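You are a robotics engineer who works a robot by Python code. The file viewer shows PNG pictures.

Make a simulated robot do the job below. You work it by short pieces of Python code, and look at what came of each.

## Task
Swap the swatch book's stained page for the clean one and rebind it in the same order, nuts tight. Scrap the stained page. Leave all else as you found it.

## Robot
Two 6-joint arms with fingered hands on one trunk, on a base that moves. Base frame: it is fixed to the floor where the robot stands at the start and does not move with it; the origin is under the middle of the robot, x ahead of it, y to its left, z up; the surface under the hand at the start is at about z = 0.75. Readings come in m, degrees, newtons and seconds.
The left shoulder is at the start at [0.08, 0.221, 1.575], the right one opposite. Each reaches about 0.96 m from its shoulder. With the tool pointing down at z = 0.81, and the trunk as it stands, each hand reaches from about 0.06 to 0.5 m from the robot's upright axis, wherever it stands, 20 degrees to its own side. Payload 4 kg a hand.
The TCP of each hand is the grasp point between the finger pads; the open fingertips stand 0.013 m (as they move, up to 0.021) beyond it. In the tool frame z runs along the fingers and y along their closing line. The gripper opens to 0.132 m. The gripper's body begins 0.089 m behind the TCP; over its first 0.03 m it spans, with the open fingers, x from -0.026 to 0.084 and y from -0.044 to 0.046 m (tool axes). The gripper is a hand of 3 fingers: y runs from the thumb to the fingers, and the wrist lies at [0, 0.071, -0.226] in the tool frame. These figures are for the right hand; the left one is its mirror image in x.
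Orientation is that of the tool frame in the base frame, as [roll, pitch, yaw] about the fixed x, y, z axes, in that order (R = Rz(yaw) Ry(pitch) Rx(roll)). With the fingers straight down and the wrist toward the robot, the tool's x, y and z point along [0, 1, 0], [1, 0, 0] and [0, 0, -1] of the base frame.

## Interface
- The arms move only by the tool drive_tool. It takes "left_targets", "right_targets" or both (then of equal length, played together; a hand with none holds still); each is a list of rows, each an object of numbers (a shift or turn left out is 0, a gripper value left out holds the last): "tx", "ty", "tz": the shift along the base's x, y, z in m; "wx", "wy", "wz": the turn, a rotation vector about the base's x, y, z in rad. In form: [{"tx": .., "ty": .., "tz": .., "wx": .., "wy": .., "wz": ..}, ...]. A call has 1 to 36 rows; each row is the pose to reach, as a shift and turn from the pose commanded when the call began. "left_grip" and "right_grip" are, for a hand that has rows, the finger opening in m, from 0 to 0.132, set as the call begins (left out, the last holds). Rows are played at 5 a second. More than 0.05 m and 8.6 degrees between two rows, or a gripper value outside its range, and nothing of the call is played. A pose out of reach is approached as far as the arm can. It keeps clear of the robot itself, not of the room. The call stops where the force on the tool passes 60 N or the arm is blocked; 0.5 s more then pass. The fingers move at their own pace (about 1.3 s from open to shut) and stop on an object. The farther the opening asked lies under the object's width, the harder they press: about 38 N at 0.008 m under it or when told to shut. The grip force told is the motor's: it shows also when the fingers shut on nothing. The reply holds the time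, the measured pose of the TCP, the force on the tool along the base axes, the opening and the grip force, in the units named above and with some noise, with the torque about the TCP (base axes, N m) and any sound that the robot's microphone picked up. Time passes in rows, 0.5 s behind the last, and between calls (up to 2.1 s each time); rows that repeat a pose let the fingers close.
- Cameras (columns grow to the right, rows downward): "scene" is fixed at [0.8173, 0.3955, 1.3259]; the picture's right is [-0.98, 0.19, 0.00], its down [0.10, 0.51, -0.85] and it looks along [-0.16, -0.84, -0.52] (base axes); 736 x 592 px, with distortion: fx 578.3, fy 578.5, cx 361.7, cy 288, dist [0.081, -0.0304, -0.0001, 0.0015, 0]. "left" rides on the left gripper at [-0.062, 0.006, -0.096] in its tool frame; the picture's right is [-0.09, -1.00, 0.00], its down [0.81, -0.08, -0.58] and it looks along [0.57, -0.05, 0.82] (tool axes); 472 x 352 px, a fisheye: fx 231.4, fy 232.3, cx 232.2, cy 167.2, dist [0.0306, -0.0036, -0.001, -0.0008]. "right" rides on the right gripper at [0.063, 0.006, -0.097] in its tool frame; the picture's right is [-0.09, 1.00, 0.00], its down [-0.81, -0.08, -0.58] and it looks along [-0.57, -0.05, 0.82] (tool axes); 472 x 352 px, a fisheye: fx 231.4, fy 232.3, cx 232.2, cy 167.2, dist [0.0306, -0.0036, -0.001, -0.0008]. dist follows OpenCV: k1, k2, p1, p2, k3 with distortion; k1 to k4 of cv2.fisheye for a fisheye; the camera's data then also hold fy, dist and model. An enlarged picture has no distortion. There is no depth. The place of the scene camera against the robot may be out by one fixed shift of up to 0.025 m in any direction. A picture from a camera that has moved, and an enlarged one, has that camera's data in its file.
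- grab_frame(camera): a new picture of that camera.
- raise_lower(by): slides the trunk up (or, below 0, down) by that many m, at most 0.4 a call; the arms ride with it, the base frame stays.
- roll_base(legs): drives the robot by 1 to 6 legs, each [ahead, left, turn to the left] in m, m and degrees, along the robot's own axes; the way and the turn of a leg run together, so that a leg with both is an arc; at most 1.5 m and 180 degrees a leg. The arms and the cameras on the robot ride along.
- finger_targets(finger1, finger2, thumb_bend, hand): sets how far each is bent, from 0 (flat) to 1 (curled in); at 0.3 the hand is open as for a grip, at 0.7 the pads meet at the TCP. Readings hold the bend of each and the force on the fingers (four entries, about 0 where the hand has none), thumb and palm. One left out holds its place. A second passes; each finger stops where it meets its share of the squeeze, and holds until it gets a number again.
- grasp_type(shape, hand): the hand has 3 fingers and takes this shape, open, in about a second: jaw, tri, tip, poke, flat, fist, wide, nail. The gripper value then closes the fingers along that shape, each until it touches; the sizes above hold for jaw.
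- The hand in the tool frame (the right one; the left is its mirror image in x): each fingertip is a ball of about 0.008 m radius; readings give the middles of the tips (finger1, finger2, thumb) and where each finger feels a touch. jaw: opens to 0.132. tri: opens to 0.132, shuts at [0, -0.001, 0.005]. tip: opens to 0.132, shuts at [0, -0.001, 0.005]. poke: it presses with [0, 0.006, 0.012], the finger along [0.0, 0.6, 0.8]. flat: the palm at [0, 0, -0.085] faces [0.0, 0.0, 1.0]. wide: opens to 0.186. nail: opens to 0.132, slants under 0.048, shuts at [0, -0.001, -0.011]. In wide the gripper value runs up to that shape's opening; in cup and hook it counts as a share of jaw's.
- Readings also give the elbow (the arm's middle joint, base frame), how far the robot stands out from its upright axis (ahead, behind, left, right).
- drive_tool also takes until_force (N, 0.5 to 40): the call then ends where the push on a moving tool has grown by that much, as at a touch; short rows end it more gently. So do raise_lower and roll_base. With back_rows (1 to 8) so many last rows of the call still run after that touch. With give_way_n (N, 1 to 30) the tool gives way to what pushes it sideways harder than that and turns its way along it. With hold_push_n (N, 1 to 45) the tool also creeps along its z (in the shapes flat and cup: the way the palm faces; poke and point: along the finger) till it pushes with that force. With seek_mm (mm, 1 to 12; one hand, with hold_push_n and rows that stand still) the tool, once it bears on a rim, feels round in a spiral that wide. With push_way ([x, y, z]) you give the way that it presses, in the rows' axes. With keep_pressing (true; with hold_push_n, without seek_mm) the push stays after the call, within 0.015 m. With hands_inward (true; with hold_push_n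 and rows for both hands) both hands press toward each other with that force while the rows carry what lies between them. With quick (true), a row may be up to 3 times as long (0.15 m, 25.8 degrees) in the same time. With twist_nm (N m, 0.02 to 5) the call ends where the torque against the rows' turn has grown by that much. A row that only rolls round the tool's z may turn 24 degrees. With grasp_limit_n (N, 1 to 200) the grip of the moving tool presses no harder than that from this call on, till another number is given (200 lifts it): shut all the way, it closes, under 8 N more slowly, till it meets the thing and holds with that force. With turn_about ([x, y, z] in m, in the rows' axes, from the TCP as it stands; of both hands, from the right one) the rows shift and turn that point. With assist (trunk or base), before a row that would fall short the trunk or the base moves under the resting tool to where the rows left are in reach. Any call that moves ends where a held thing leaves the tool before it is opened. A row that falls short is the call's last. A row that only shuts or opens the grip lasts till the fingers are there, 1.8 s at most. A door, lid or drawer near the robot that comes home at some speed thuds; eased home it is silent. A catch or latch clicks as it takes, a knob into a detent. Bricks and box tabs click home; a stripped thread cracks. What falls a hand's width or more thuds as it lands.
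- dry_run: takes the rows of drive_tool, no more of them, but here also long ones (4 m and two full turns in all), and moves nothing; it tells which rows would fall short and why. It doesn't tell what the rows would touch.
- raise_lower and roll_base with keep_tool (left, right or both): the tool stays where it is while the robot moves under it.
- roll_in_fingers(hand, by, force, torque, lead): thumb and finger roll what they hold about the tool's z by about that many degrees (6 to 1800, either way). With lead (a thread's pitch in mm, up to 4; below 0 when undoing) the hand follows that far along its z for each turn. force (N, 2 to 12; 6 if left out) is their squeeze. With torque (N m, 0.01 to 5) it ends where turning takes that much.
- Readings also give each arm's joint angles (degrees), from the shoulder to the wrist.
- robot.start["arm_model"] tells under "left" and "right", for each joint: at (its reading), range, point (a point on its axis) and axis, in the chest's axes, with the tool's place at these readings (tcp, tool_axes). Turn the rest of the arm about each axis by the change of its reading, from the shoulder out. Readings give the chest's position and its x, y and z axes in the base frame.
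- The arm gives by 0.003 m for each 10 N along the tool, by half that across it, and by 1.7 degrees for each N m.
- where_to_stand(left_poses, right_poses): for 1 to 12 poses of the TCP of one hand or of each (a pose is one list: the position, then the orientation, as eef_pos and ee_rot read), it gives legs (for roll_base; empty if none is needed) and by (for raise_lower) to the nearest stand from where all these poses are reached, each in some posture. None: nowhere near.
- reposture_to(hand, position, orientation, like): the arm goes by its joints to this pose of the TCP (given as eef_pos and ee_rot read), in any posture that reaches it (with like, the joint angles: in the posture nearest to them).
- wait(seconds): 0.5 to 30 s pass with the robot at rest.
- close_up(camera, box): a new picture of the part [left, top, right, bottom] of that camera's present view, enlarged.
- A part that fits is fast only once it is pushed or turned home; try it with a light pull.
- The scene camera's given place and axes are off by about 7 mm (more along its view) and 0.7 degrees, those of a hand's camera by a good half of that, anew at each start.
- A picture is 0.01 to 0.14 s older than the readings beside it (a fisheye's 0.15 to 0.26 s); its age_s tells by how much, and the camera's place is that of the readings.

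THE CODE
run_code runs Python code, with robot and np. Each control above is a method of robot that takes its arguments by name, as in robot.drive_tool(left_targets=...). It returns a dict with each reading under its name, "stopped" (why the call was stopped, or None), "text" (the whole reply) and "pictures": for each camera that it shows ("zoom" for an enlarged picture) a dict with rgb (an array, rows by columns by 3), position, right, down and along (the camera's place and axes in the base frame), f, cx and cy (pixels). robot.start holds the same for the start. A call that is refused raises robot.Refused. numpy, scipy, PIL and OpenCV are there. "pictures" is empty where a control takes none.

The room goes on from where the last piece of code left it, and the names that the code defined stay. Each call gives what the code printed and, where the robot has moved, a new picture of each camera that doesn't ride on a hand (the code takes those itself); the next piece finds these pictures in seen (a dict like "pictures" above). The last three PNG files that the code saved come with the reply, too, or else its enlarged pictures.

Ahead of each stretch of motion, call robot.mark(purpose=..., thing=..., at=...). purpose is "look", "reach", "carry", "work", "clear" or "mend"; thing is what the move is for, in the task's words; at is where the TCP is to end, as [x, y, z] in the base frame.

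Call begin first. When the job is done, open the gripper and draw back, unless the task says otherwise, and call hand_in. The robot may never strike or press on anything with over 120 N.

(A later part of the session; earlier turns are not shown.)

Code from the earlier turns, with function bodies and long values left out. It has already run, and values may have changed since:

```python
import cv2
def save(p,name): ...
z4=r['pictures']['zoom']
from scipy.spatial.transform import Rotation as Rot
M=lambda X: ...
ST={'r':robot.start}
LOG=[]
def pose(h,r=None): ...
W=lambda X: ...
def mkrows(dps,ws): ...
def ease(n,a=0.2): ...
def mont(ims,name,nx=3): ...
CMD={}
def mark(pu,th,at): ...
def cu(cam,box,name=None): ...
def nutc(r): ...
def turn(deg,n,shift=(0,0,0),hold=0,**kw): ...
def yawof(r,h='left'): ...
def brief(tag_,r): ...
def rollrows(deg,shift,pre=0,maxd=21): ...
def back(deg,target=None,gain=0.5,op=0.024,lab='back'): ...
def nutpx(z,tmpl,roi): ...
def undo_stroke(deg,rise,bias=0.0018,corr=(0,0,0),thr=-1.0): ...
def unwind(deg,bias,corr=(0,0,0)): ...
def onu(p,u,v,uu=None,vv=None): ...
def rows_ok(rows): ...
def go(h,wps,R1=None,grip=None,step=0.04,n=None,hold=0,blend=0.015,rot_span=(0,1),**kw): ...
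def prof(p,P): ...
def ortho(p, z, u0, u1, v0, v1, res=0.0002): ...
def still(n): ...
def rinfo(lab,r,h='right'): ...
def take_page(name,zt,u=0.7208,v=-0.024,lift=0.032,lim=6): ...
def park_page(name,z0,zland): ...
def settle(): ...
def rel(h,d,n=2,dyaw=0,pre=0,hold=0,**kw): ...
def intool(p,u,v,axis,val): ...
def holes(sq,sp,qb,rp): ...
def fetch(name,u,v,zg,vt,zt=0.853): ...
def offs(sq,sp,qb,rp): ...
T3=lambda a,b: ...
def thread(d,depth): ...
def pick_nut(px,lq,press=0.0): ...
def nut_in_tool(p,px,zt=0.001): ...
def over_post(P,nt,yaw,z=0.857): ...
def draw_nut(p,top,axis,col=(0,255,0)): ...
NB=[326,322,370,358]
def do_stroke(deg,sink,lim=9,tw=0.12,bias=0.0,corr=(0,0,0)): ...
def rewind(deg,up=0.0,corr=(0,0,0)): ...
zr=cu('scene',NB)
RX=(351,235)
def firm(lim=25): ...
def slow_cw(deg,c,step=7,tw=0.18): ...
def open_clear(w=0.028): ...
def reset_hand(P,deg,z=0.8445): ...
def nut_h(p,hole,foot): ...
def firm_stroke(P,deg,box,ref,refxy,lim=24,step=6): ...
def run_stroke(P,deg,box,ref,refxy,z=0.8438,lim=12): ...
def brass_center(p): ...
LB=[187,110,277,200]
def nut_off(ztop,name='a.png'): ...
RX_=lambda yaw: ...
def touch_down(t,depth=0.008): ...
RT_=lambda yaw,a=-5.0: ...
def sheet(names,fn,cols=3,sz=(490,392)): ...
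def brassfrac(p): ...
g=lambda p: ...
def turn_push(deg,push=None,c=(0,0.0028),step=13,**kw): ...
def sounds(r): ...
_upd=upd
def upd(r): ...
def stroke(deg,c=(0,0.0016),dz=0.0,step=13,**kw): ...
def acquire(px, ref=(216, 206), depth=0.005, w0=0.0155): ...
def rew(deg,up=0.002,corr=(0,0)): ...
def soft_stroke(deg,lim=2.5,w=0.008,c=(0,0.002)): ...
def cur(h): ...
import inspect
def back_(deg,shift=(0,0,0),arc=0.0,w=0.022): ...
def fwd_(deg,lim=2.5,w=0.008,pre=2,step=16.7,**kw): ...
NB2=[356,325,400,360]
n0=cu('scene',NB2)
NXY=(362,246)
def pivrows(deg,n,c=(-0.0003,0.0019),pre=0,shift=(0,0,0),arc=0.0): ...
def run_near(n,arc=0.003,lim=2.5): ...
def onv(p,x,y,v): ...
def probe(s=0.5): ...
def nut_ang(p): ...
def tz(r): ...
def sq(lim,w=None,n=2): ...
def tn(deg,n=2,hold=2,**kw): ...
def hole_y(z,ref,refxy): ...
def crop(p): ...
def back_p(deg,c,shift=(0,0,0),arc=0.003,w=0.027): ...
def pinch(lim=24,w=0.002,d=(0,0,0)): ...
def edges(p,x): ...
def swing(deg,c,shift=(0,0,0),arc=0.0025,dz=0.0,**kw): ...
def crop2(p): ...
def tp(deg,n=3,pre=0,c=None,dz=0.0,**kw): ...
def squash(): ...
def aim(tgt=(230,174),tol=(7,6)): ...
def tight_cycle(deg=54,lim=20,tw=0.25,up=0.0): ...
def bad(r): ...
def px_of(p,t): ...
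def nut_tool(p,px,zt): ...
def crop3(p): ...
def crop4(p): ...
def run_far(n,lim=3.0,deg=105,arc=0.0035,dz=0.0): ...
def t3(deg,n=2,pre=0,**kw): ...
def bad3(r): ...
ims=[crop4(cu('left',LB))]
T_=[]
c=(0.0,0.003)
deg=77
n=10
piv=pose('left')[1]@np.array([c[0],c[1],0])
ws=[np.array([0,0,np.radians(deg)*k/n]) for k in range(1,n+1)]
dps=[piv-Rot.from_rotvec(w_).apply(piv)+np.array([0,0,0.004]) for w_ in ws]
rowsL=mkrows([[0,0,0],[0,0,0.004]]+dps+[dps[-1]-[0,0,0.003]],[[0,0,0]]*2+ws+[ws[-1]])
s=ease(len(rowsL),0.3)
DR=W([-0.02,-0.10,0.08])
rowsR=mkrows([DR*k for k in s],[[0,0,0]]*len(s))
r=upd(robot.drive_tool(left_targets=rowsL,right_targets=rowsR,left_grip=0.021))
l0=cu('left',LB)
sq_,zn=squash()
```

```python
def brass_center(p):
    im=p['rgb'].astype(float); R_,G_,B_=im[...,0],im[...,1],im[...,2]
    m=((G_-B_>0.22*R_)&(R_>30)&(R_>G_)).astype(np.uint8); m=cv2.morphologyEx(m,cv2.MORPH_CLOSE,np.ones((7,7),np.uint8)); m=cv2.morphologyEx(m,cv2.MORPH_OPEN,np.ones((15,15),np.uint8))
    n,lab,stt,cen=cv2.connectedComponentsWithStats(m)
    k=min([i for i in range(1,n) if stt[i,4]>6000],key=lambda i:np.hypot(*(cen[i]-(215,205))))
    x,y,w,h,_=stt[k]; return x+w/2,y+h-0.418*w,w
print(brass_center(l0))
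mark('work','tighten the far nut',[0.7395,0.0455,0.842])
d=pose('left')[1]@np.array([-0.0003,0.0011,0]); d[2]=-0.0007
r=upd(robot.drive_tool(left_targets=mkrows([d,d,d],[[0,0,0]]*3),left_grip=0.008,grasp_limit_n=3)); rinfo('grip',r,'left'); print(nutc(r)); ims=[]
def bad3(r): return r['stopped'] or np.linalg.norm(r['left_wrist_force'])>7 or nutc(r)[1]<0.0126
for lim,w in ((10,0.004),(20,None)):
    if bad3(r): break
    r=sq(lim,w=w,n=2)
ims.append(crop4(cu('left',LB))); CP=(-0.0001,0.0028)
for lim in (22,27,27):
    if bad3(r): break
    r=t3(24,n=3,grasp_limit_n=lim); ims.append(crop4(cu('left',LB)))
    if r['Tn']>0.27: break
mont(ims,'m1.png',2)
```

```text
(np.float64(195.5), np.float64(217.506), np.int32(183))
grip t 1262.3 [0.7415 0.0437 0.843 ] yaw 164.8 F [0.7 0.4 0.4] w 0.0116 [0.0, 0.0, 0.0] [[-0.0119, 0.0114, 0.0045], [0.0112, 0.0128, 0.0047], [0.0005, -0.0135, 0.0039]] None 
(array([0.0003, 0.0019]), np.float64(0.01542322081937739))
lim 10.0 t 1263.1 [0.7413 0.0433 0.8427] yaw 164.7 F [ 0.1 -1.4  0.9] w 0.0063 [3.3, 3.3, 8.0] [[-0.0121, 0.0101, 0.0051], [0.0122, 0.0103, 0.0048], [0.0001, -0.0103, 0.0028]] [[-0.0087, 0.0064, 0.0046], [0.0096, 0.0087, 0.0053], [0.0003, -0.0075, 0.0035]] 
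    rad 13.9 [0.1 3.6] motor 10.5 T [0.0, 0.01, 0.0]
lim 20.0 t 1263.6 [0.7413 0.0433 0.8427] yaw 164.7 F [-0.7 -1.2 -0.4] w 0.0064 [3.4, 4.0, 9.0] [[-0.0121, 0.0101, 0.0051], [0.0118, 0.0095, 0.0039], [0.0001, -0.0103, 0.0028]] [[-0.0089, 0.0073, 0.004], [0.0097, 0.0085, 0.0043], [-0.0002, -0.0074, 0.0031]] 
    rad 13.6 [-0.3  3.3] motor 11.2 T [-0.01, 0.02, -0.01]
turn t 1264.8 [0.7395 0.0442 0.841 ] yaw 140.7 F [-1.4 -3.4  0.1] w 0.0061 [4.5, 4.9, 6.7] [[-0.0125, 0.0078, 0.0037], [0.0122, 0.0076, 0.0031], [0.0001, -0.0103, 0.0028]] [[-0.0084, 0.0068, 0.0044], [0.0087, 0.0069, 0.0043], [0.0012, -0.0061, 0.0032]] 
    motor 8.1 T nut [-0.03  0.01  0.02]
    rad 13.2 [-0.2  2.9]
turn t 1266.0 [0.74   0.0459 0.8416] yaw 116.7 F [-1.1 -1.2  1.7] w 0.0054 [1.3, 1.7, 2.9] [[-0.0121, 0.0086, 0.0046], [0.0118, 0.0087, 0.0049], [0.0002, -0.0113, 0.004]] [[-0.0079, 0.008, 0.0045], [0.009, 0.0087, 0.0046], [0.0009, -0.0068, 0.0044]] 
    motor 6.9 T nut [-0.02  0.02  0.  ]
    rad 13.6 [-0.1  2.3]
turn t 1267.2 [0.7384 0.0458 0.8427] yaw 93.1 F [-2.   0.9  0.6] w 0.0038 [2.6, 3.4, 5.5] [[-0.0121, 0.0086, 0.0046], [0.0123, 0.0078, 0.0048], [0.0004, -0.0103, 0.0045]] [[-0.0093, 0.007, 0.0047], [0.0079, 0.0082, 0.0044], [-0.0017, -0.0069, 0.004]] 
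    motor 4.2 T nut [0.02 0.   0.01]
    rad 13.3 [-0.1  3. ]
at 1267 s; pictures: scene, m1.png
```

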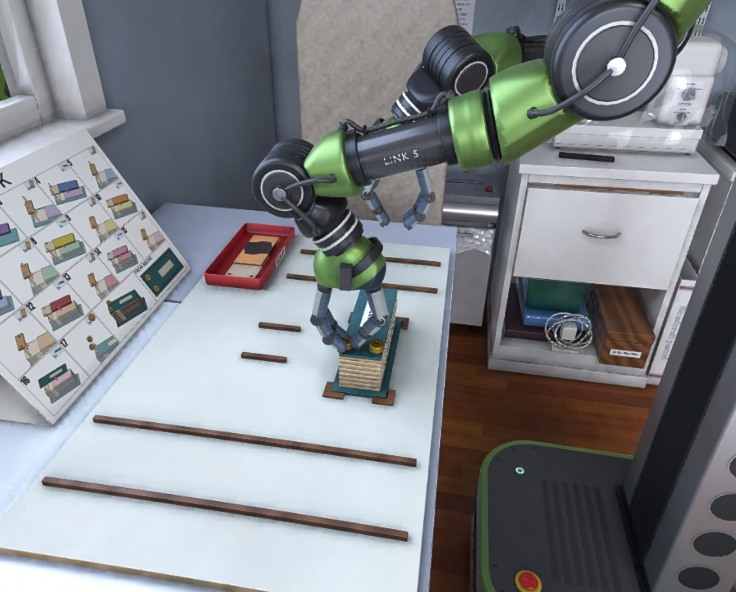

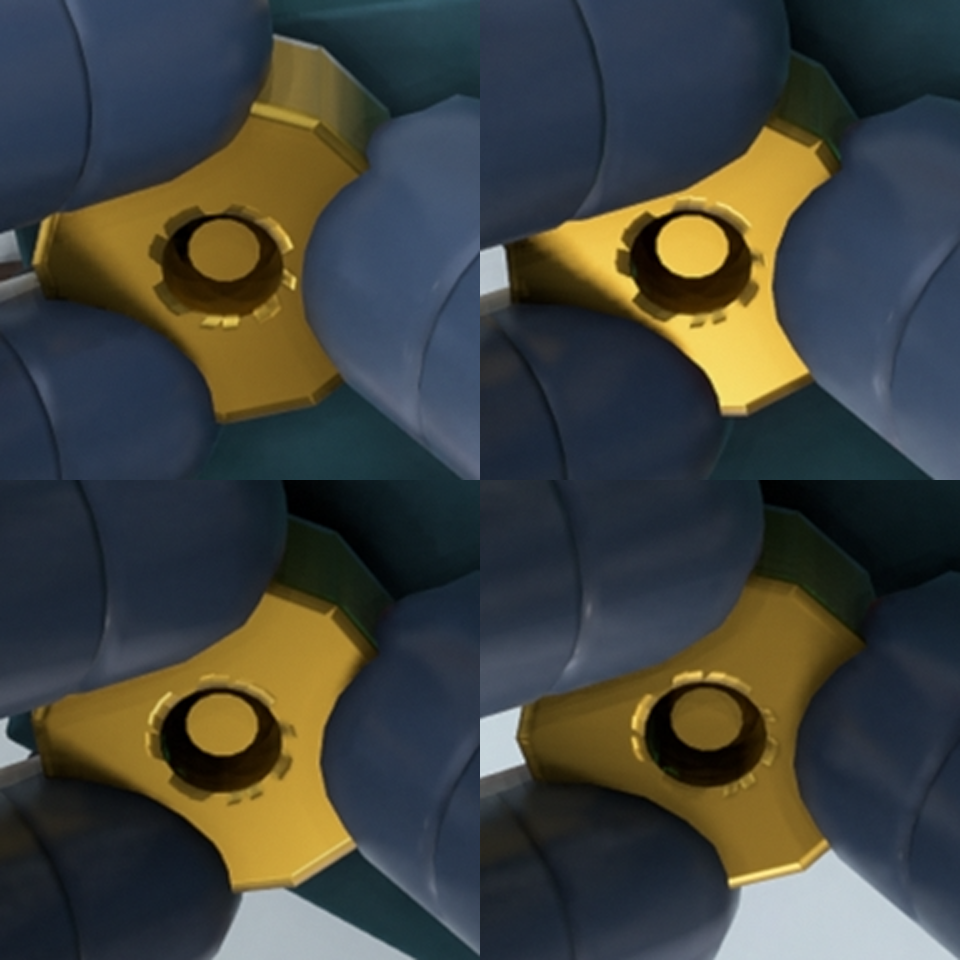

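```python
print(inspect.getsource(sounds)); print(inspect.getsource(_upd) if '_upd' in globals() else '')
ks=set()
for r_ in LOG: ks|=set(r_.keys())
print(ks)
f1=cu('scene',NB); print(hole_y(f1,zr,RX)); n1=cu('scene',NB2); print(hole_y(n1,n0,NXY))
n1z=cu('scene',[360,332,394,359]); n2z=cu('scene',[330,329,364,356])
mont([n2z,n1z],'m2.png',2)
```

```text
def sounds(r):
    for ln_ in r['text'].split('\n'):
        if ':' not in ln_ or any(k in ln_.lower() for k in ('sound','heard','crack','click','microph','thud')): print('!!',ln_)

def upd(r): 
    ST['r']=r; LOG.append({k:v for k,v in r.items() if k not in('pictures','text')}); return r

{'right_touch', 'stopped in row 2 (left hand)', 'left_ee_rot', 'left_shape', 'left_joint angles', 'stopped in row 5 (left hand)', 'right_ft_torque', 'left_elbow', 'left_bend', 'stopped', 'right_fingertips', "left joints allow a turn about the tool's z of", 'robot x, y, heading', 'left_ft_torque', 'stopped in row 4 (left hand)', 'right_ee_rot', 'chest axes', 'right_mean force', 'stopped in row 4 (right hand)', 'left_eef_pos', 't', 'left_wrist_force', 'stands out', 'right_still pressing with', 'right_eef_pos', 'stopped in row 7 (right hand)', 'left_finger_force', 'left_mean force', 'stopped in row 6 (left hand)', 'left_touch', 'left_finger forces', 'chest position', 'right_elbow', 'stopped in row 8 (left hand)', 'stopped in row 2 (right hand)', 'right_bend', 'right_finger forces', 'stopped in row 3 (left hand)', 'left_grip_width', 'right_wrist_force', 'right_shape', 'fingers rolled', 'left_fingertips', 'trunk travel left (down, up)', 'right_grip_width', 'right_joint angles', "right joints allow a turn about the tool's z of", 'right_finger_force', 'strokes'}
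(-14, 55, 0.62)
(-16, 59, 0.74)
at 1267 s; pictures: m2.png
```

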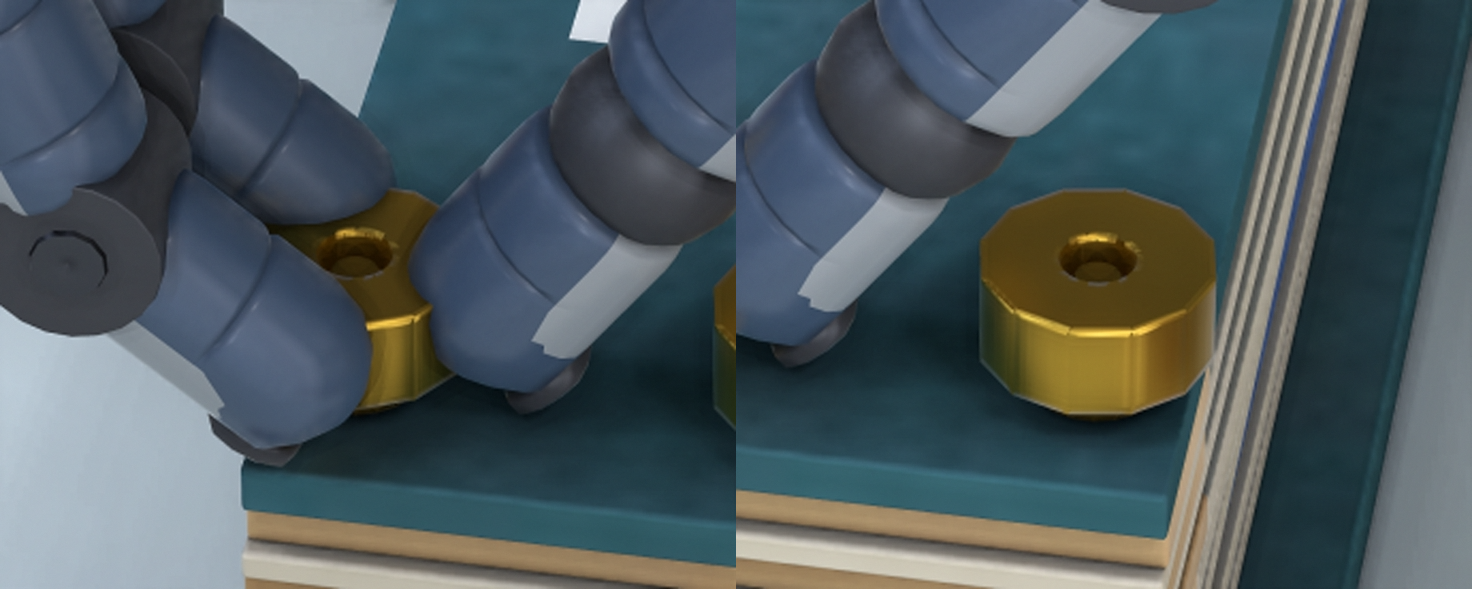

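```python
def back3(deg,shift=(0,0,0),arc=0.004,w=0.021,c=(0.0,0.0028)):
    n=int(np.ceil(abs(deg)/20.0)); piv=pose('left')[1]@np.array([c[0],c[1],0]); ws=[np.array([0,0,np.radians(deg)*k/n]) for k in range(1,n+1)]
    dps=[piv-Rot.from_rotvec(w_).apply(piv)+np.array([0,0,arc]) for w_ in ws]
    rows=mkrows([[0,0,0],[0,0,arc]]+dps+[dps[-1]+W(shift)-[0,0,arc]],[[0,0,0]]*2+ws+[ws[-1]])
    r=upd(robot.drive_tool(left_targets=rows,left_grip=w)); rinfo('back',r,'left'); return r
r=back3(77,shift=(0,0,0.0005))
for k in range(2): r=settle()
l0=cu('left',LB); print(brass_center(l0), squash()[0])
ok,l0=aim(tgt=(206,220),tol=(7,7)); ims=[crop4(l0)]
if ok:
    r=sq(3,w=0.008,n=2); ims.append(crop4(cu('left',LB)))
    r=t3(20,n=2); ims.append(crop4(cu('left',LB)))
mont(ims,'m3.png',3)
```

```text
back t 1269.8 [0.741  0.0435 0.8427] yaw 169.9 F [ 0.   0.8 -0.7] w 0.0222 [0.0, 0.1, 0.0] [[-0.0119, 0.0198, 0.0058], [0.0121, 0.0178, 0.005], [0.0, -0.0205, 0.0031]] None 
(np.float64(209.0), np.float64(215.252), np.int32(186)) [np.float64(-2.63), np.float64(-2.59), np.float64(-2.61)]
   px 208 215
lim 3.0 t 1272.7 [0.7406 0.0436 0.8426] yaw 169.7 F [0.8 0.1 0.4] w 0.0117 [0.9, 0.9, 2.1] [[-0.0118, 0.0139, 0.005], [0.012, 0.0124, 0.0048], [0.0, -0.0143, 0.0041]] [[-0.0081, 0.0098, 0.0049], [0.0064, 0.0083, 0.005], [0.0014, -0.0075, 0.0048]] 
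    rad 16.3 [-0.6  2. ] motor 3.1 T [-0.01, 0.0, 0.04]
turn t 1273.7 [0.74   0.0433 0.8421] yaw 149.8 F [-0.2  0.2  0.4] w 0.011 [0.5, 0.4, 0.9] [[-0.0114, 0.0134, 0.0042], [0.0122, 0.011, 0.0038], [-0.0002, -0.0124, 0.0035]] [[-0.0073, 0.0091, 0.004], None, [-0.0008, -0.0075, 0.0034]] 
    motor 3.1 T nut [-0.01  0.   -0.01]
    rad 15.2 [-0.6  2.8]
at 1274 s; pictures: scene, m3.png
```

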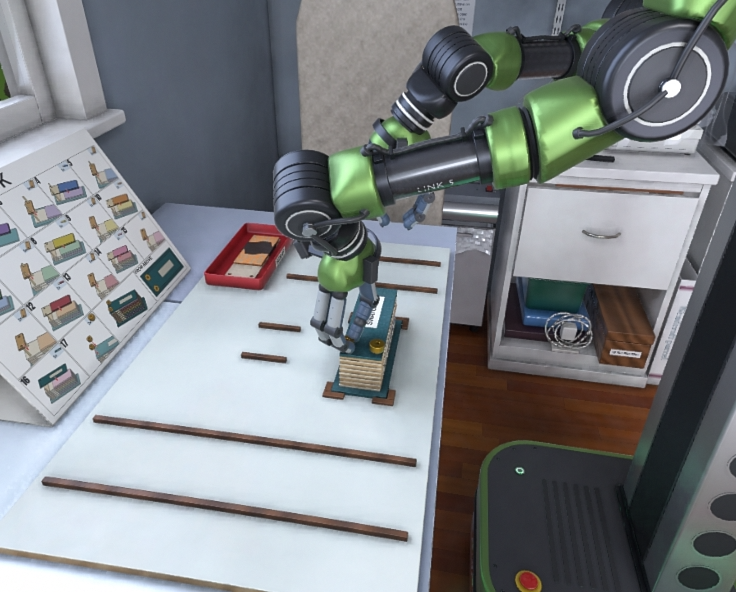

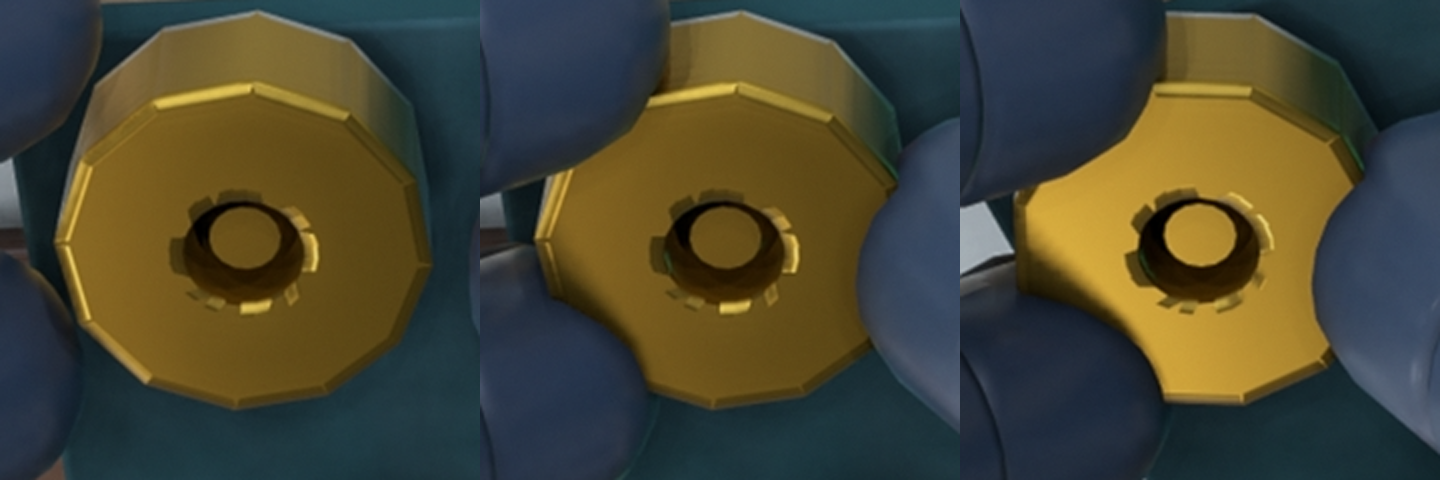

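```python
import inspect
a=cu('scene',[315,320,415,410]); b=cu('left',LB); 
s=robot.grab_frame(camera='scene')['pictures']['scene']; l=robot.grab_frame(camera='left')['pictures']['left']
mont([z4,a,b],'m1.png',3); save(s,'s.png'); save(l,'l.png')
r=ST['r']; rinfo('now',r,'left'); print(r['text'])
```

```text
now t 1273.7 [0.74   0.0433 0.8421] yaw 149.8 F [-0.2  0.2  0.4] w 0.011 [0.5, 0.4, 0.9] [[-0.0114, 0.0134, 0.0042], [0.0122, 0.011, 0.0038], [-0.0002, -0.0124, 0.0035]] [[-0.0073, 0.0091, 0.004], None, [-0.0008, -0.0075, 0.0034]] 
t: 1273.7
left_eef_pos: [0.7056, -0.2272, 0.8421]
left_ee_rot: [179.0, 0.3, 128.6]
left_wrist_force: [-0.1, 0.2, 0.4]
left_ft_torque: [-0.01, 0.0, -0.01]
left_grip_width: 0.011
left_finger_force: 3.1
left_shape: tip
left_bend: [0.67, 0.69, 0.67]
left_finger forces: [0.5, 0.4, 0.0, 0.1, 0.9, 0.0]
left_fingertips: [[-0.0114, 0.0134, 0.0042], [0.0122, 0.011, 0.0038], [-0.0002, -0.0124, 0.0035]]
left_touch: [[-0.0073, 0.0091, 0.004], -, [-0.0008, -0.0075, 0.0034]]
left_joint angles: [7.4, 11.9, 0.0, 62.6, 30.6, -99.0, 50.8]
left_elbow: [0.446, -0.105, 1.1968]
right_eef_pos: [0.597, -0.4019, 0.933]
right_ee_rot: [-179.8, 0.0, -101.1]
right_wrist_force: [0.2, 0.7, -0.1]
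right_ft_torque: [0.0, 0.02, -0.02]
right_grip_width: 0.0199
right_finger_force: 0.0
right_shape: jaw
right_bend: [0.64, 0.64, 0.65]
right_finger forces: [0.0, 0.0, 0.0, 0.0, 0.1, 0.0]
right_fingertips: [[0.0121, 0.0185, 0.0047], [-0.0118, 0.0178, 0.0053], [0.0, -0.0182, 0.0038]]
right_joint angles: [-37.5, -2.3, 0.0, 94.9, -20.5, -57.3, -147.2]
right_elbow: [0.1952, -0.4824, 1.1839]
left joints allow a turn about the tool's z of: [230.0, -110.0]
trunk travel left (down, up): [-0.81, 0.03]
robot x, y, heading: [0.1825, -0.2535, -21.4]
stands out: [0.57, 0.29, 0.333, 0.321]
chest position: [0.1826, -0.2532, 1.5577]
chest axes: [[0.93, -0.3676, -0.002], [0.3676, 0.93, -0.0004], [0.0021, -0.0003, 1.0]]
at 1274 s; pictures: s.png, l.png
```

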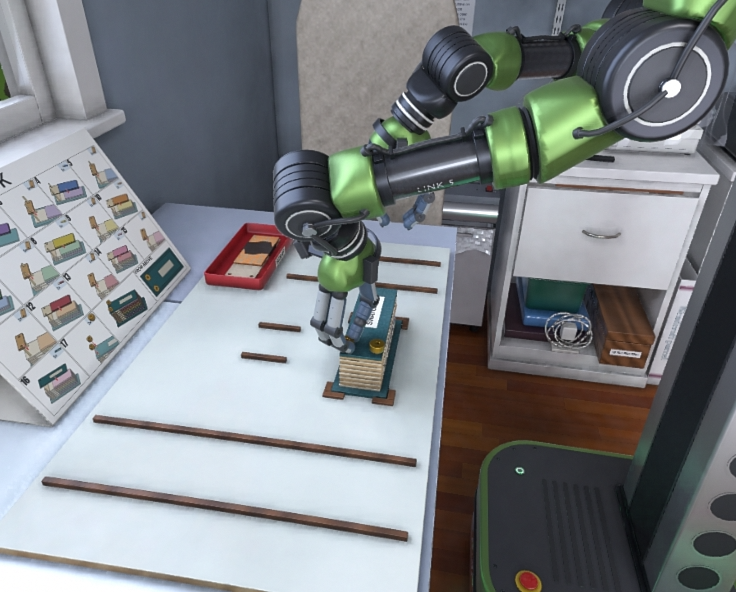

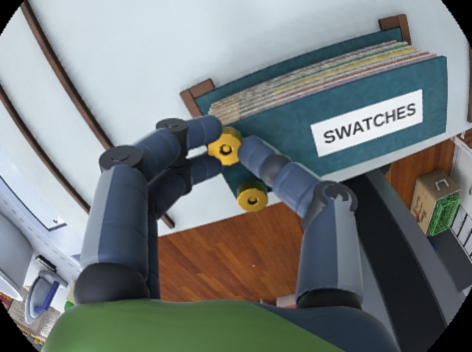

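```python
mark('work','tighten the far nut',(0.740,0.0433,0.8421))
r=sq(10,0.004,2)
if not bad3(r): r=sq(18,None,2)
if not bad3(r): r=sq(26,None,2)
a=cu('scene',[315,320,415,410]); b=cu('left',LB)
mont([z4,a,b],'m1.png',3)
```

```text
lim 10.0 t 1274.4 [0.74   0.0432 0.8418] yaw 149.9 F [-0.6 -0.7  0.1] w 0.0106 [1.8, 1.1, 3.5] [[-0.0118, 0.0121, 0.0037], [0.0114, 0.0085, 0.0038], [-0.0005, -0.0117, 0.0024]] [[-0.0084, 0.0102, 0.0041], [0.0085, 0.0083, 0.0034], [-0.0015, -0.0078, 0.0033]] 
    rad 14.2 [-1.4  2.4] motor 6.5 T [-0.02, -0.06, -0.03]
lim 18.0 t 1275.4 [0.7406 0.0432 0.8418] yaw 149.8 F [-1.1 -1.1 -0.5] w 0.0081 [6.1, 4.9, 12.2] [[-0.0113, 0.0103, 0.0039], [0.0118, 0.0082, 0.0046], [-0.0008, -0.0101, 0.0014]] [[-0.008, 0.0093, 0.004], [0.0076, 0.0087, 0.008], [-0.0012, -0.0076, 0.0016]] 
    rad 13.2 [-0.3  3.1] motor 17.1 T [0.0, -0.03, -0.02]
lim 26.0 t 1275.9 [0.7407 0.0431 0.8416] yaw 149.8 F [-2.2 -2.8  0.8] w 0.008 [9.3, 7.4, 17.3] [[-0.0113, 0.0103, 0.0039], [0.0118, 0.0082, 0.0046], [0.0004, -0.0089, 0.0014]] [[-0.0092, 0.0086, 0.0035], [0.0076, 0.0094, 0.0082], [-0.0015, -0.0076, 0.0026]] 
    rad 12.8 [-0.2  3.9] motor 19.1 T [-0.01, -0.01, -0.04]
at 1276 s; pictures: scene
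```

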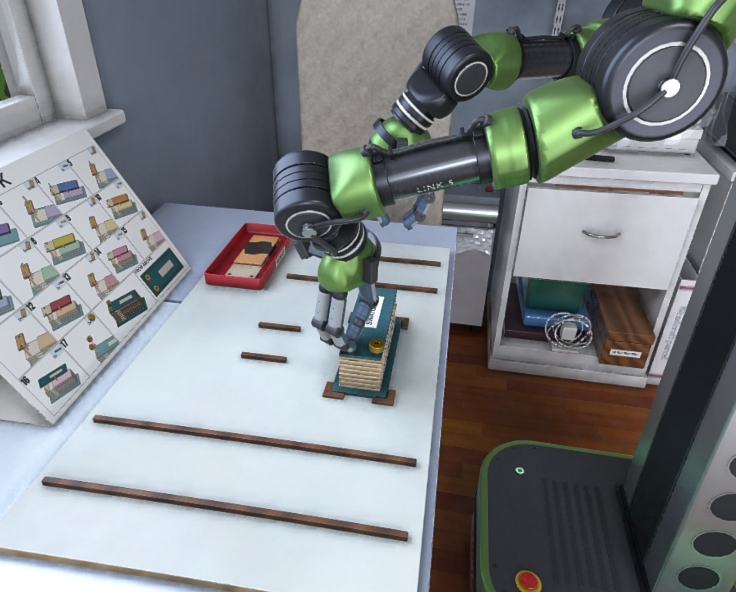

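```python
print(z4['rgb'].shape,a['rgb'].shape,b['rgb'].shape)
import cv2
def sm(i,h=420):
    i=i['rgb'] if isinstance(i,dict) else i
    return cv2.resize(i,(int(i.shape[1]*h/i.shape[0]),h),interpolation=cv2.INTER_AREA)
mont([sm(z4),sm(a),sm(b)],'m1.png',3)
print(brass_center(b))
```

```text
(589, 736, 3) (589, 736, 3) (472, 472, 3)
(np.float64(186.5), np.float64(223.86599999999999), np.int32(163))
at 1276 s; pictures: m1.png
```

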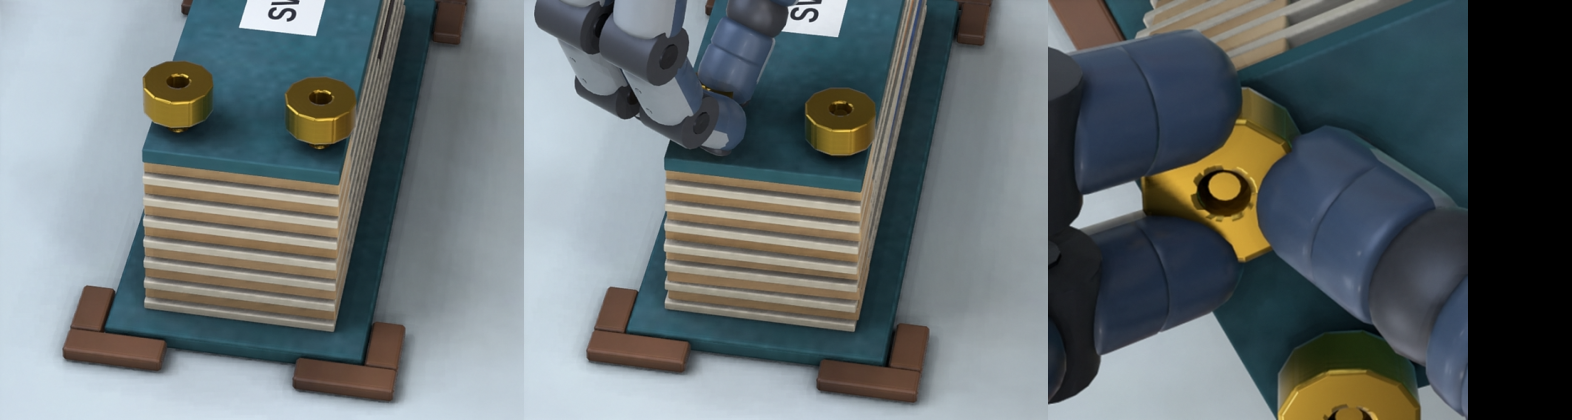

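```python
r=t3(22,n=3,twist_nm=0.25)
b=cu('left',LB); a=cu('scene',[315,320,415,410]); mont([sm(a),sm(b)],'m1.png',2)
```

```text
turn t 1277.2 [0.7403 0.0452 0.8426] yaw 128.0 F [-1.4  0.6  0. ] w 0.0078 [11.5, 13.2, 14.7] [[-0.012, 0.0125, 0.0057], [0.0125, 0.0055, 0.0033], [0.0004, -0.0089, 0.0014]] [[-0.0087, 0.0099, 0.006], [0.0071, 0.0095, 0.0084], [0.0002, -0.0066, 0.0023]] 
    motor 17.6 T nut [ 0.01 -0.01  0.21]
    rad 13.5 [-1.   4.6]
at 1277 s; pictures: scene, m1.png
```

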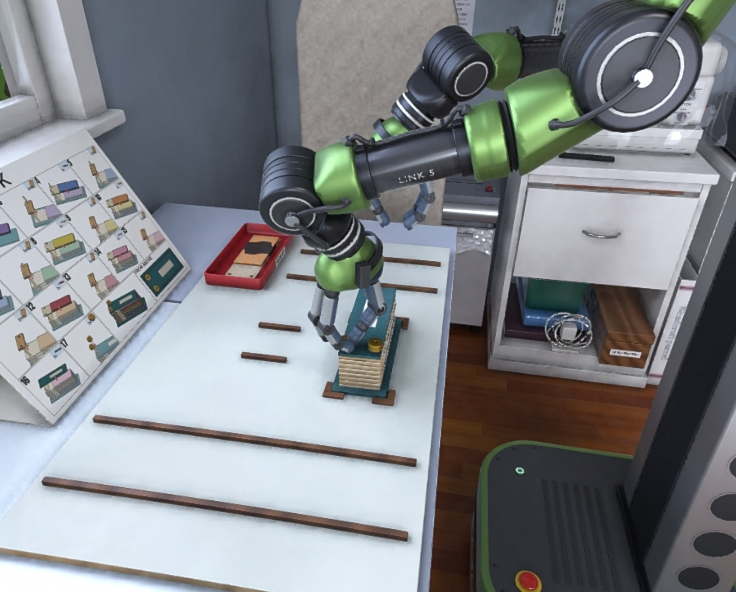

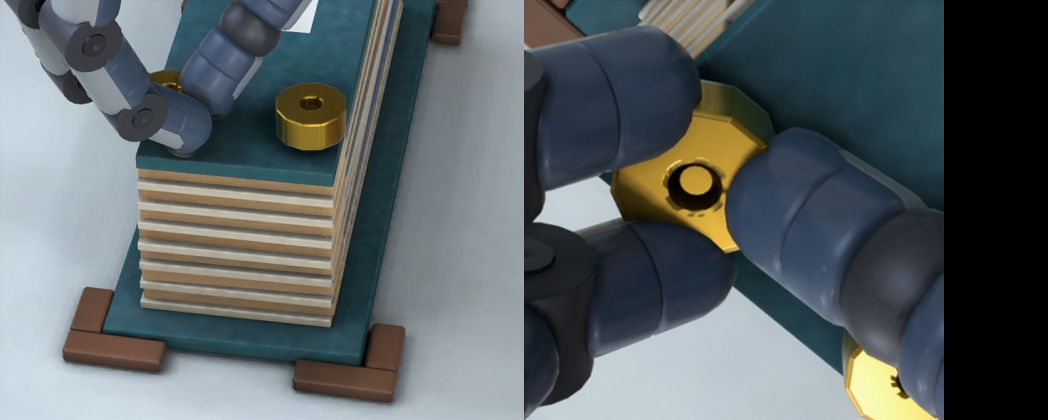

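```python
b0=b
r=t3(16,n=3,twist_nm=0.10)
b=cu('left',LB); a=cu('scene',[315,320,415,410]); mont([sm(a),sm(b0),sm(b)],'m1.png',3)
```

```text
turn t 1278.3 [0.739  0.0464 0.8419] yaw 112.0 F [-2.5  2.3 -1.4] w 0.0078 [12.0, 13.9, 14.4] [[-0.0117, 0.0124, 0.0053], [0.0125, 0.0055, 0.0033], [0.0004, -0.0089, 0.0014]] [[-0.0102, 0.0111, 0.005], [0.0062, 0.0081, 0.0076], [-0.0006, -0.0067, 0.0027]] 
    motor 18.3 T nut [ 0.01 -0.01  0.21]
    rad 13.4 [-0.9  4.5]
at 1278 s; pictures: scene, m1.png
```

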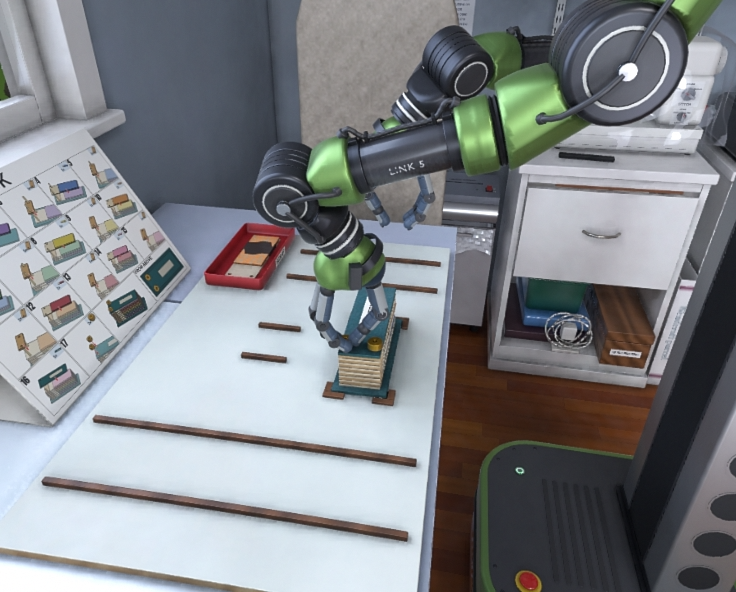

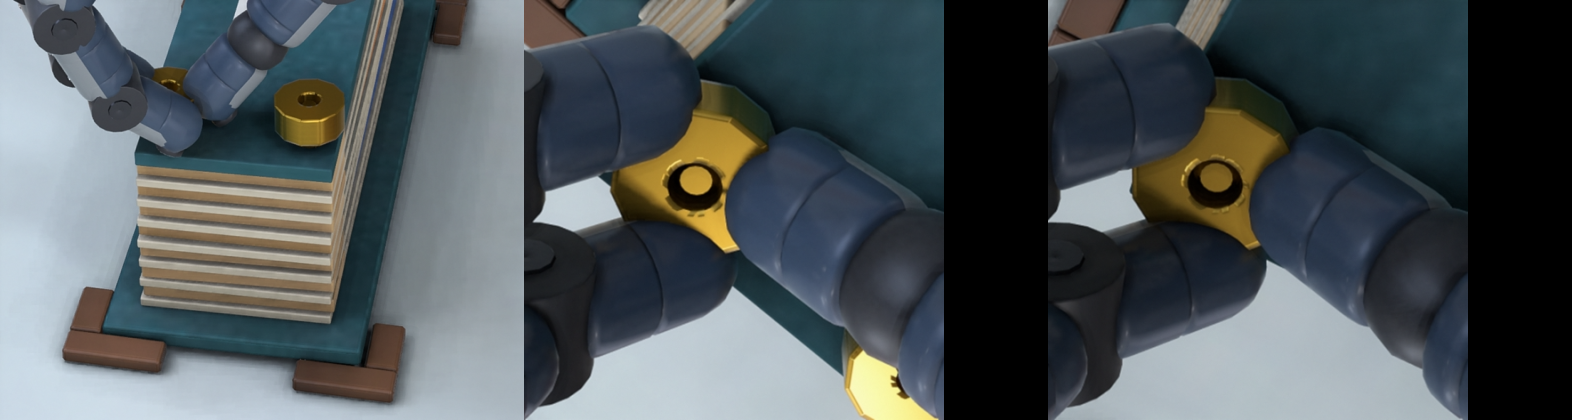

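```python
mark('clear','far nut',(0.739,0.0464,0.852))
r=upd(robot.drive_tool(left_targets=mkrows([[0,0,0],[0,0,0],[0,0,0.004],[0,0,0.011]],[[0,0,0]]*4),left_grip=0.022,grasp_limit_n=10)); rinfo('open',r,'left'); CMD.clear()
if not r['stopped'] and np.linalg.norm(r['left_wrist_force'])<3:
    mark('reach','near nut',(0.701,0.045,0.853))
    r=go('left',[(0.735,0.046,0.868),(0.705,0.045,0.868),(0.701,0.045,0.855)],RX_(240),grip=0.022,blend=0.008,rot_span=(0.05,0.97)); rinfo('above',r,'left')
b=cu('left',LB); a=cu('scene',[315,320,415,410]); l=robot.grab_frame(camera='left')['pictures']['left']; mont([sm(a),sm(b),sm(l)],'m1.png',3)
```

```text
open t 1280.5 [0.7394 0.0457 0.854 ] yaw 111.6 F [-0.9 -0.1  0.8] w 0.0221 [0.0, 0.0, 0.1] [[-0.0113, 0.0192, 0.0054], [0.0118, 0.0193, 0.0052], [-0.0002, -0.0191, 0.0036]] None 
t 1285.5 stopped: None
  left uvz [0.701  0.0451 0.8543] rpy [ 178.8   -0.4 -119.8] F [ 0.4 -0.4 -0.3] T [ 0.01 -0.02  0.  ] w 0.0221 ff 0.2 [0.0, 0.1, 0.0, 0.1, 0.0, 0.0] q [6.1, -9.6, 0.0, 89.2, 28.6, -50.3, 131.8]
above t 1285.5 [0.701  0.0451 0.8543] yaw 240.2 F [ 0.4 -0.4 -0.3] w 0.0221 [0.0, 0.1, 0.0] [[-0.0113, 0.0192, 0.0054], [0.0118, 0.0193, 0.0052], [-0.0002, -0.0191, 0.0036]] None
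at 1286 s; pictures: scene, m1.png
```

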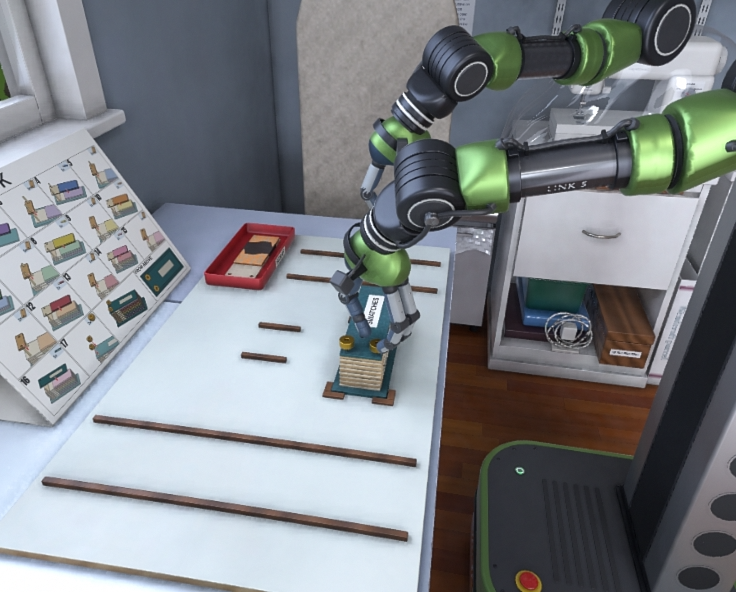

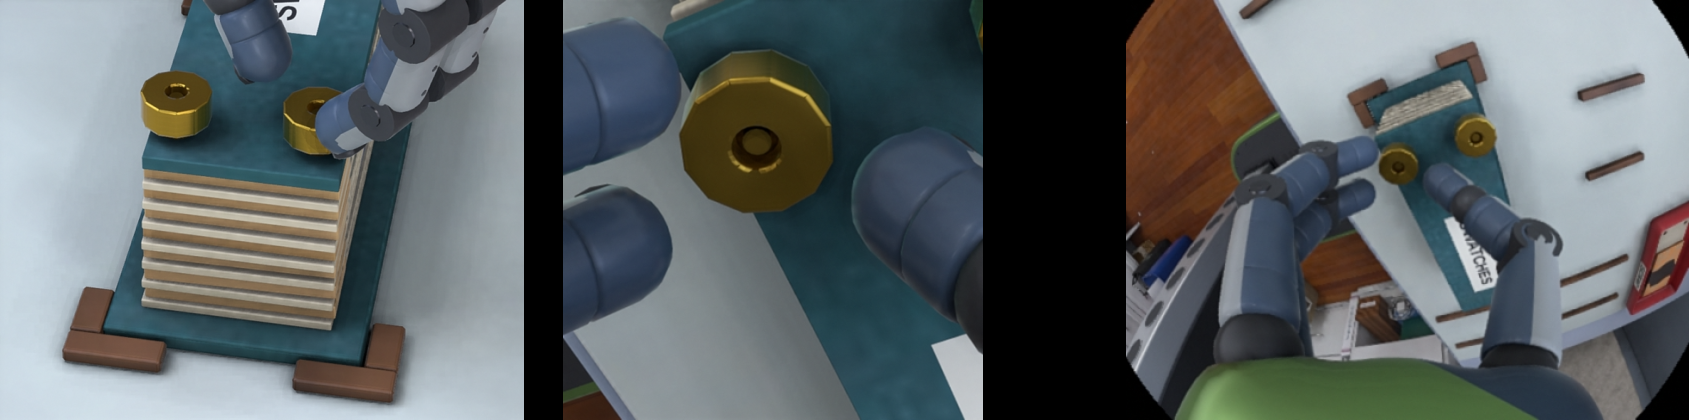

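```python
c0=brass_center(b); print(c0)
p,R_=pose('left')
def ray_tool(pic,px):
    d=np.array(pic['along'])+np.array(pic['right'])*(px[0]-pic['cx'])/pic['f']+np.array(pic['down'])*(px[1]-pic['cy'])/pic['f']
    return R_.T@(np.array(pic['position'])-p), R_.T@d
o,d=ray_tool(b,c0[:2]); zt=p[2]-0.8415; X=o+d*(zt-o[2])/d[2]
o,d=ray_tool(b,(206,218)); X0=o+d*(0.0006-o[2])/d[2]
print(X,X0); dd=R_@(X-X0); print(M(dd), M(p+dd))
```

```text
(np.float64(217.5), np.float64(166.522), np.int32(171))
[-0.003   0.0019  0.0128] [-0.0039  0.0029  0.0006]
[ 0.0002 -0.0012 -0.0122] [0.7012 0.0439 0.8421]
at 1286 s; pictures: none, as the robot has not moved
```

```python
mark('reach','near nut',(0.7012,0.0441,0.8422))
r=go('left',[(0.7012,0.0441,0.8422)],n=3,until_force=3); CMD.clear()
ok,l0=aim(tgt=(206,218),tol=(9,8)); print(ok)
if ok and not r['stopped']:
    r=sq(3,0.008,5)
b=cu('left',LB); a=cu('scene',[315,320,415,410]); mont([sm(a),sm(l0),sm(b)],'m1.png',3); print(brass_center(b))
```

```text
t 1286.5 stopped: None
  left uvz [0.7022 0.0443 0.8435] rpy [ 178.8   -0.5 -119.9] F [0.8 0.4 1.1] T [ 0.01 -0.04 -0.02] w 0.0221 ff 0.2 [0.1, 0.0, 0.0, 0.0, 0.0, 0.0] q [5.8, -9.0, 0.0, 86.5, 29.4, -48.4, 130.7]
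   px 214 208
   trimmed px 206 213
True
lim 3.0 t 1288.6 [0.7028 0.0468 0.8426] yaw 240.1 F [-0.3  0.4 -0.7] w 0.0096 [0.5, 0.4, 0.8] [[-0.0116, 0.0104, 0.005], [0.0118, 0.013, 0.0051], [-0.0006, -0.0114, 0.0029]] [[-0.0085, 0.0069, 0.0048], [0.0078, 0.0094, 0.004], [0.0002, -0.0073, 0.0027]] 
    rad 14.6 [1.1 3.1] motor 1.8 T [-0.02, -0.02, -0.01]
(np.float64(189.5), np.float64(235.03), np.int32(165))
at 1289 s; pictures: scene, m1.png
```

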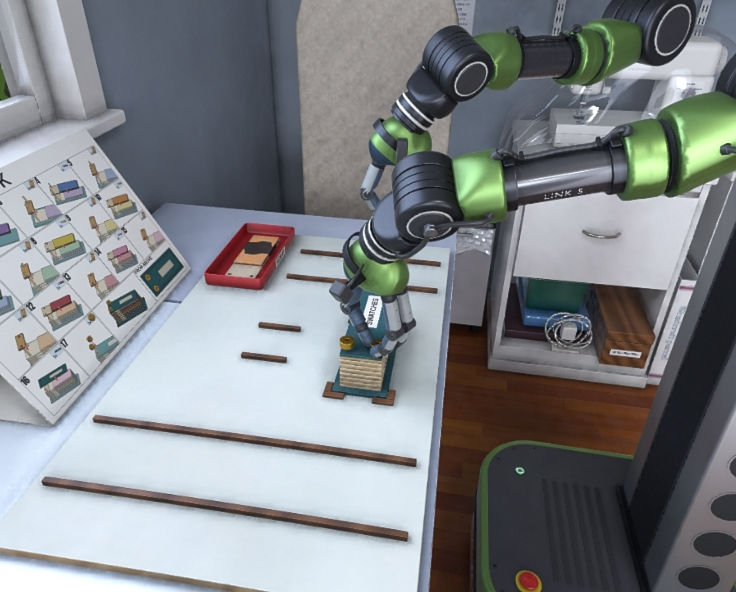

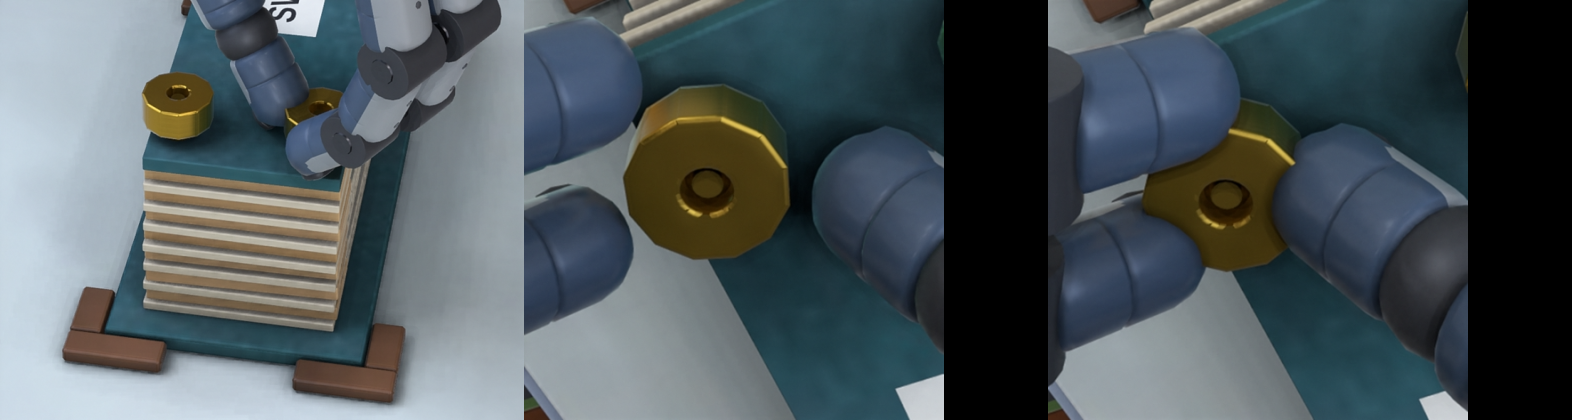

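```python
mark('work','tighten the near nut',(0.7025,0.046,0.8422))
d=pose('left')[1]@np.array([0.0007,0.0002,0]); d[2]=-0.0003
r=upd(robot.drive_tool(left_targets=mkrows([d,d],[[0,0,0]]*2),left_grip=0.004,grasp_limit_n=10)); rinfo('lim10',r,'left'); print(nutc(r))
if not bad3(r): r=sq(18,None,2)
if not bad3(r): r=sq(26,None,2)
b=cu('left',LB); a=cu('scene',[315,320,415,410]); mont([sm(a),sm(b)],'m1.png',2)
```

```text
lim10 t 1289.5 [0.703  0.0465 0.8426] yaw 240.1 F [ 0.2  1.6 -0.2] w 0.0075 [4.3, 3.1, 7.2] [[-0.0121, 0.0091, 0.0037], [0.0124, 0.0107, 0.0038], [-0.0002, -0.0093, 0.0036]] [[-0.0101, 0.0064, 0.0047], [0.0087, 0.0084, 0.0039], [0.0, -0.0065, 0.0024]] 
(array([0.0005, 0.0042]), np.float64(0.013533820319898528))
lim 18.0 t 1290.5 [0.7028 0.045  0.8416] yaw 240.0 F [ 1.5  1.2 -0.1] w 0.0065 [9.7, 9.2, 13.4] [[-0.0123, 0.007, 0.0046], [0.0124, 0.0107, 0.0038], [0.0002, -0.0095, 0.0036]] [[-0.0074, 0.0079, 0.0047], [0.0102, 0.0095, 0.0045], [-0.0003, -0.0061, 0.0024]] 
    rad 13.4 [0.8 3.9] motor 15.3 T [-0.02, -0.02, -0.05]
lim 26.0 t 1291.3 [0.7028 0.045  0.8417] yaw 240.0 F [2.  1.  0.6] w 0.0063 [7.3, 7.6, 9.7] [[-0.0123, 0.007, 0.0046], [0.0114, 0.0104, 0.0042], [0.0002, -0.0095, 0.0036]] [[-0.0077, 0.0084, 0.0034], [0.0093, 0.0096, 0.0044], [-0.0001, -0.0064, 0.0026]] 
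    rad 13.1 [0.3 3.6] motor 11.4 T [0.02, 0.02, -0.08]
at 1291 s; pictures: scene, m1.png
```

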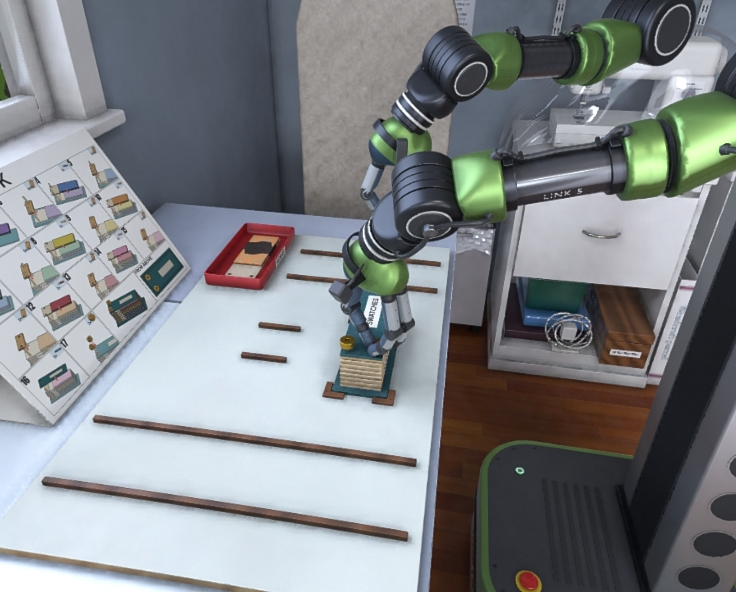

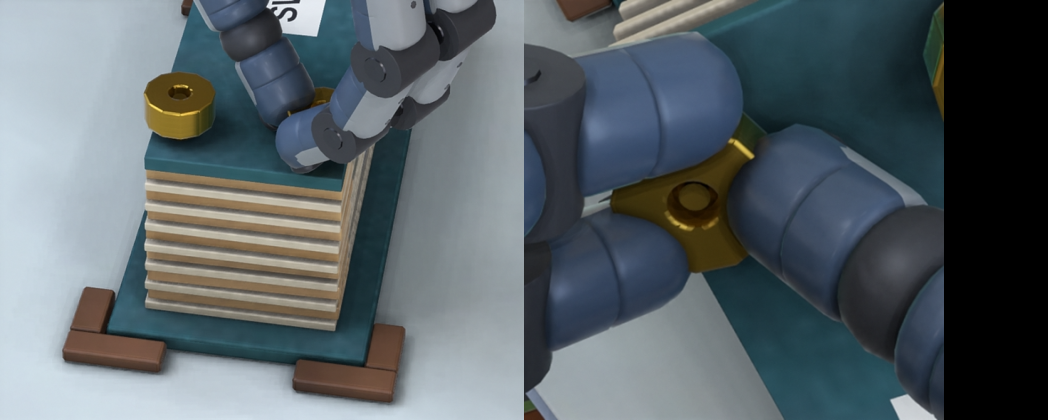

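```python
b0=b
r=t3(22,n=3,c=(0.0002,0.0036),twist_nm=0.32)
b=cu('left',LB); a=cu('scene',[315,320,415,410]); mont([sm(a),sm(b0),sm(b)],'m1.png',3)
```

```text
turn t 1292.5 [0.7002 0.0433 0.8411] yaw 218.4 F [ 2.2 -1.   0. ] w 0.0063 [4.7, 10.0, 10.0] [[-0.0118, 0.0084, 0.0038], [0.0113, 0.0095, 0.0043], [0.0002, -0.0095, 0.0036]] [[-0.0086, 0.0083, 0.0039], [0.0088, 0.009, 0.0052], [0.0007, -0.0059, 0.0037]] 
    motor 13.2 T nut [ 0.01 -0.01  0.14]
    rad 12.9 [0.  3.3]
at 1292 s; pictures: scene, m1.png
```

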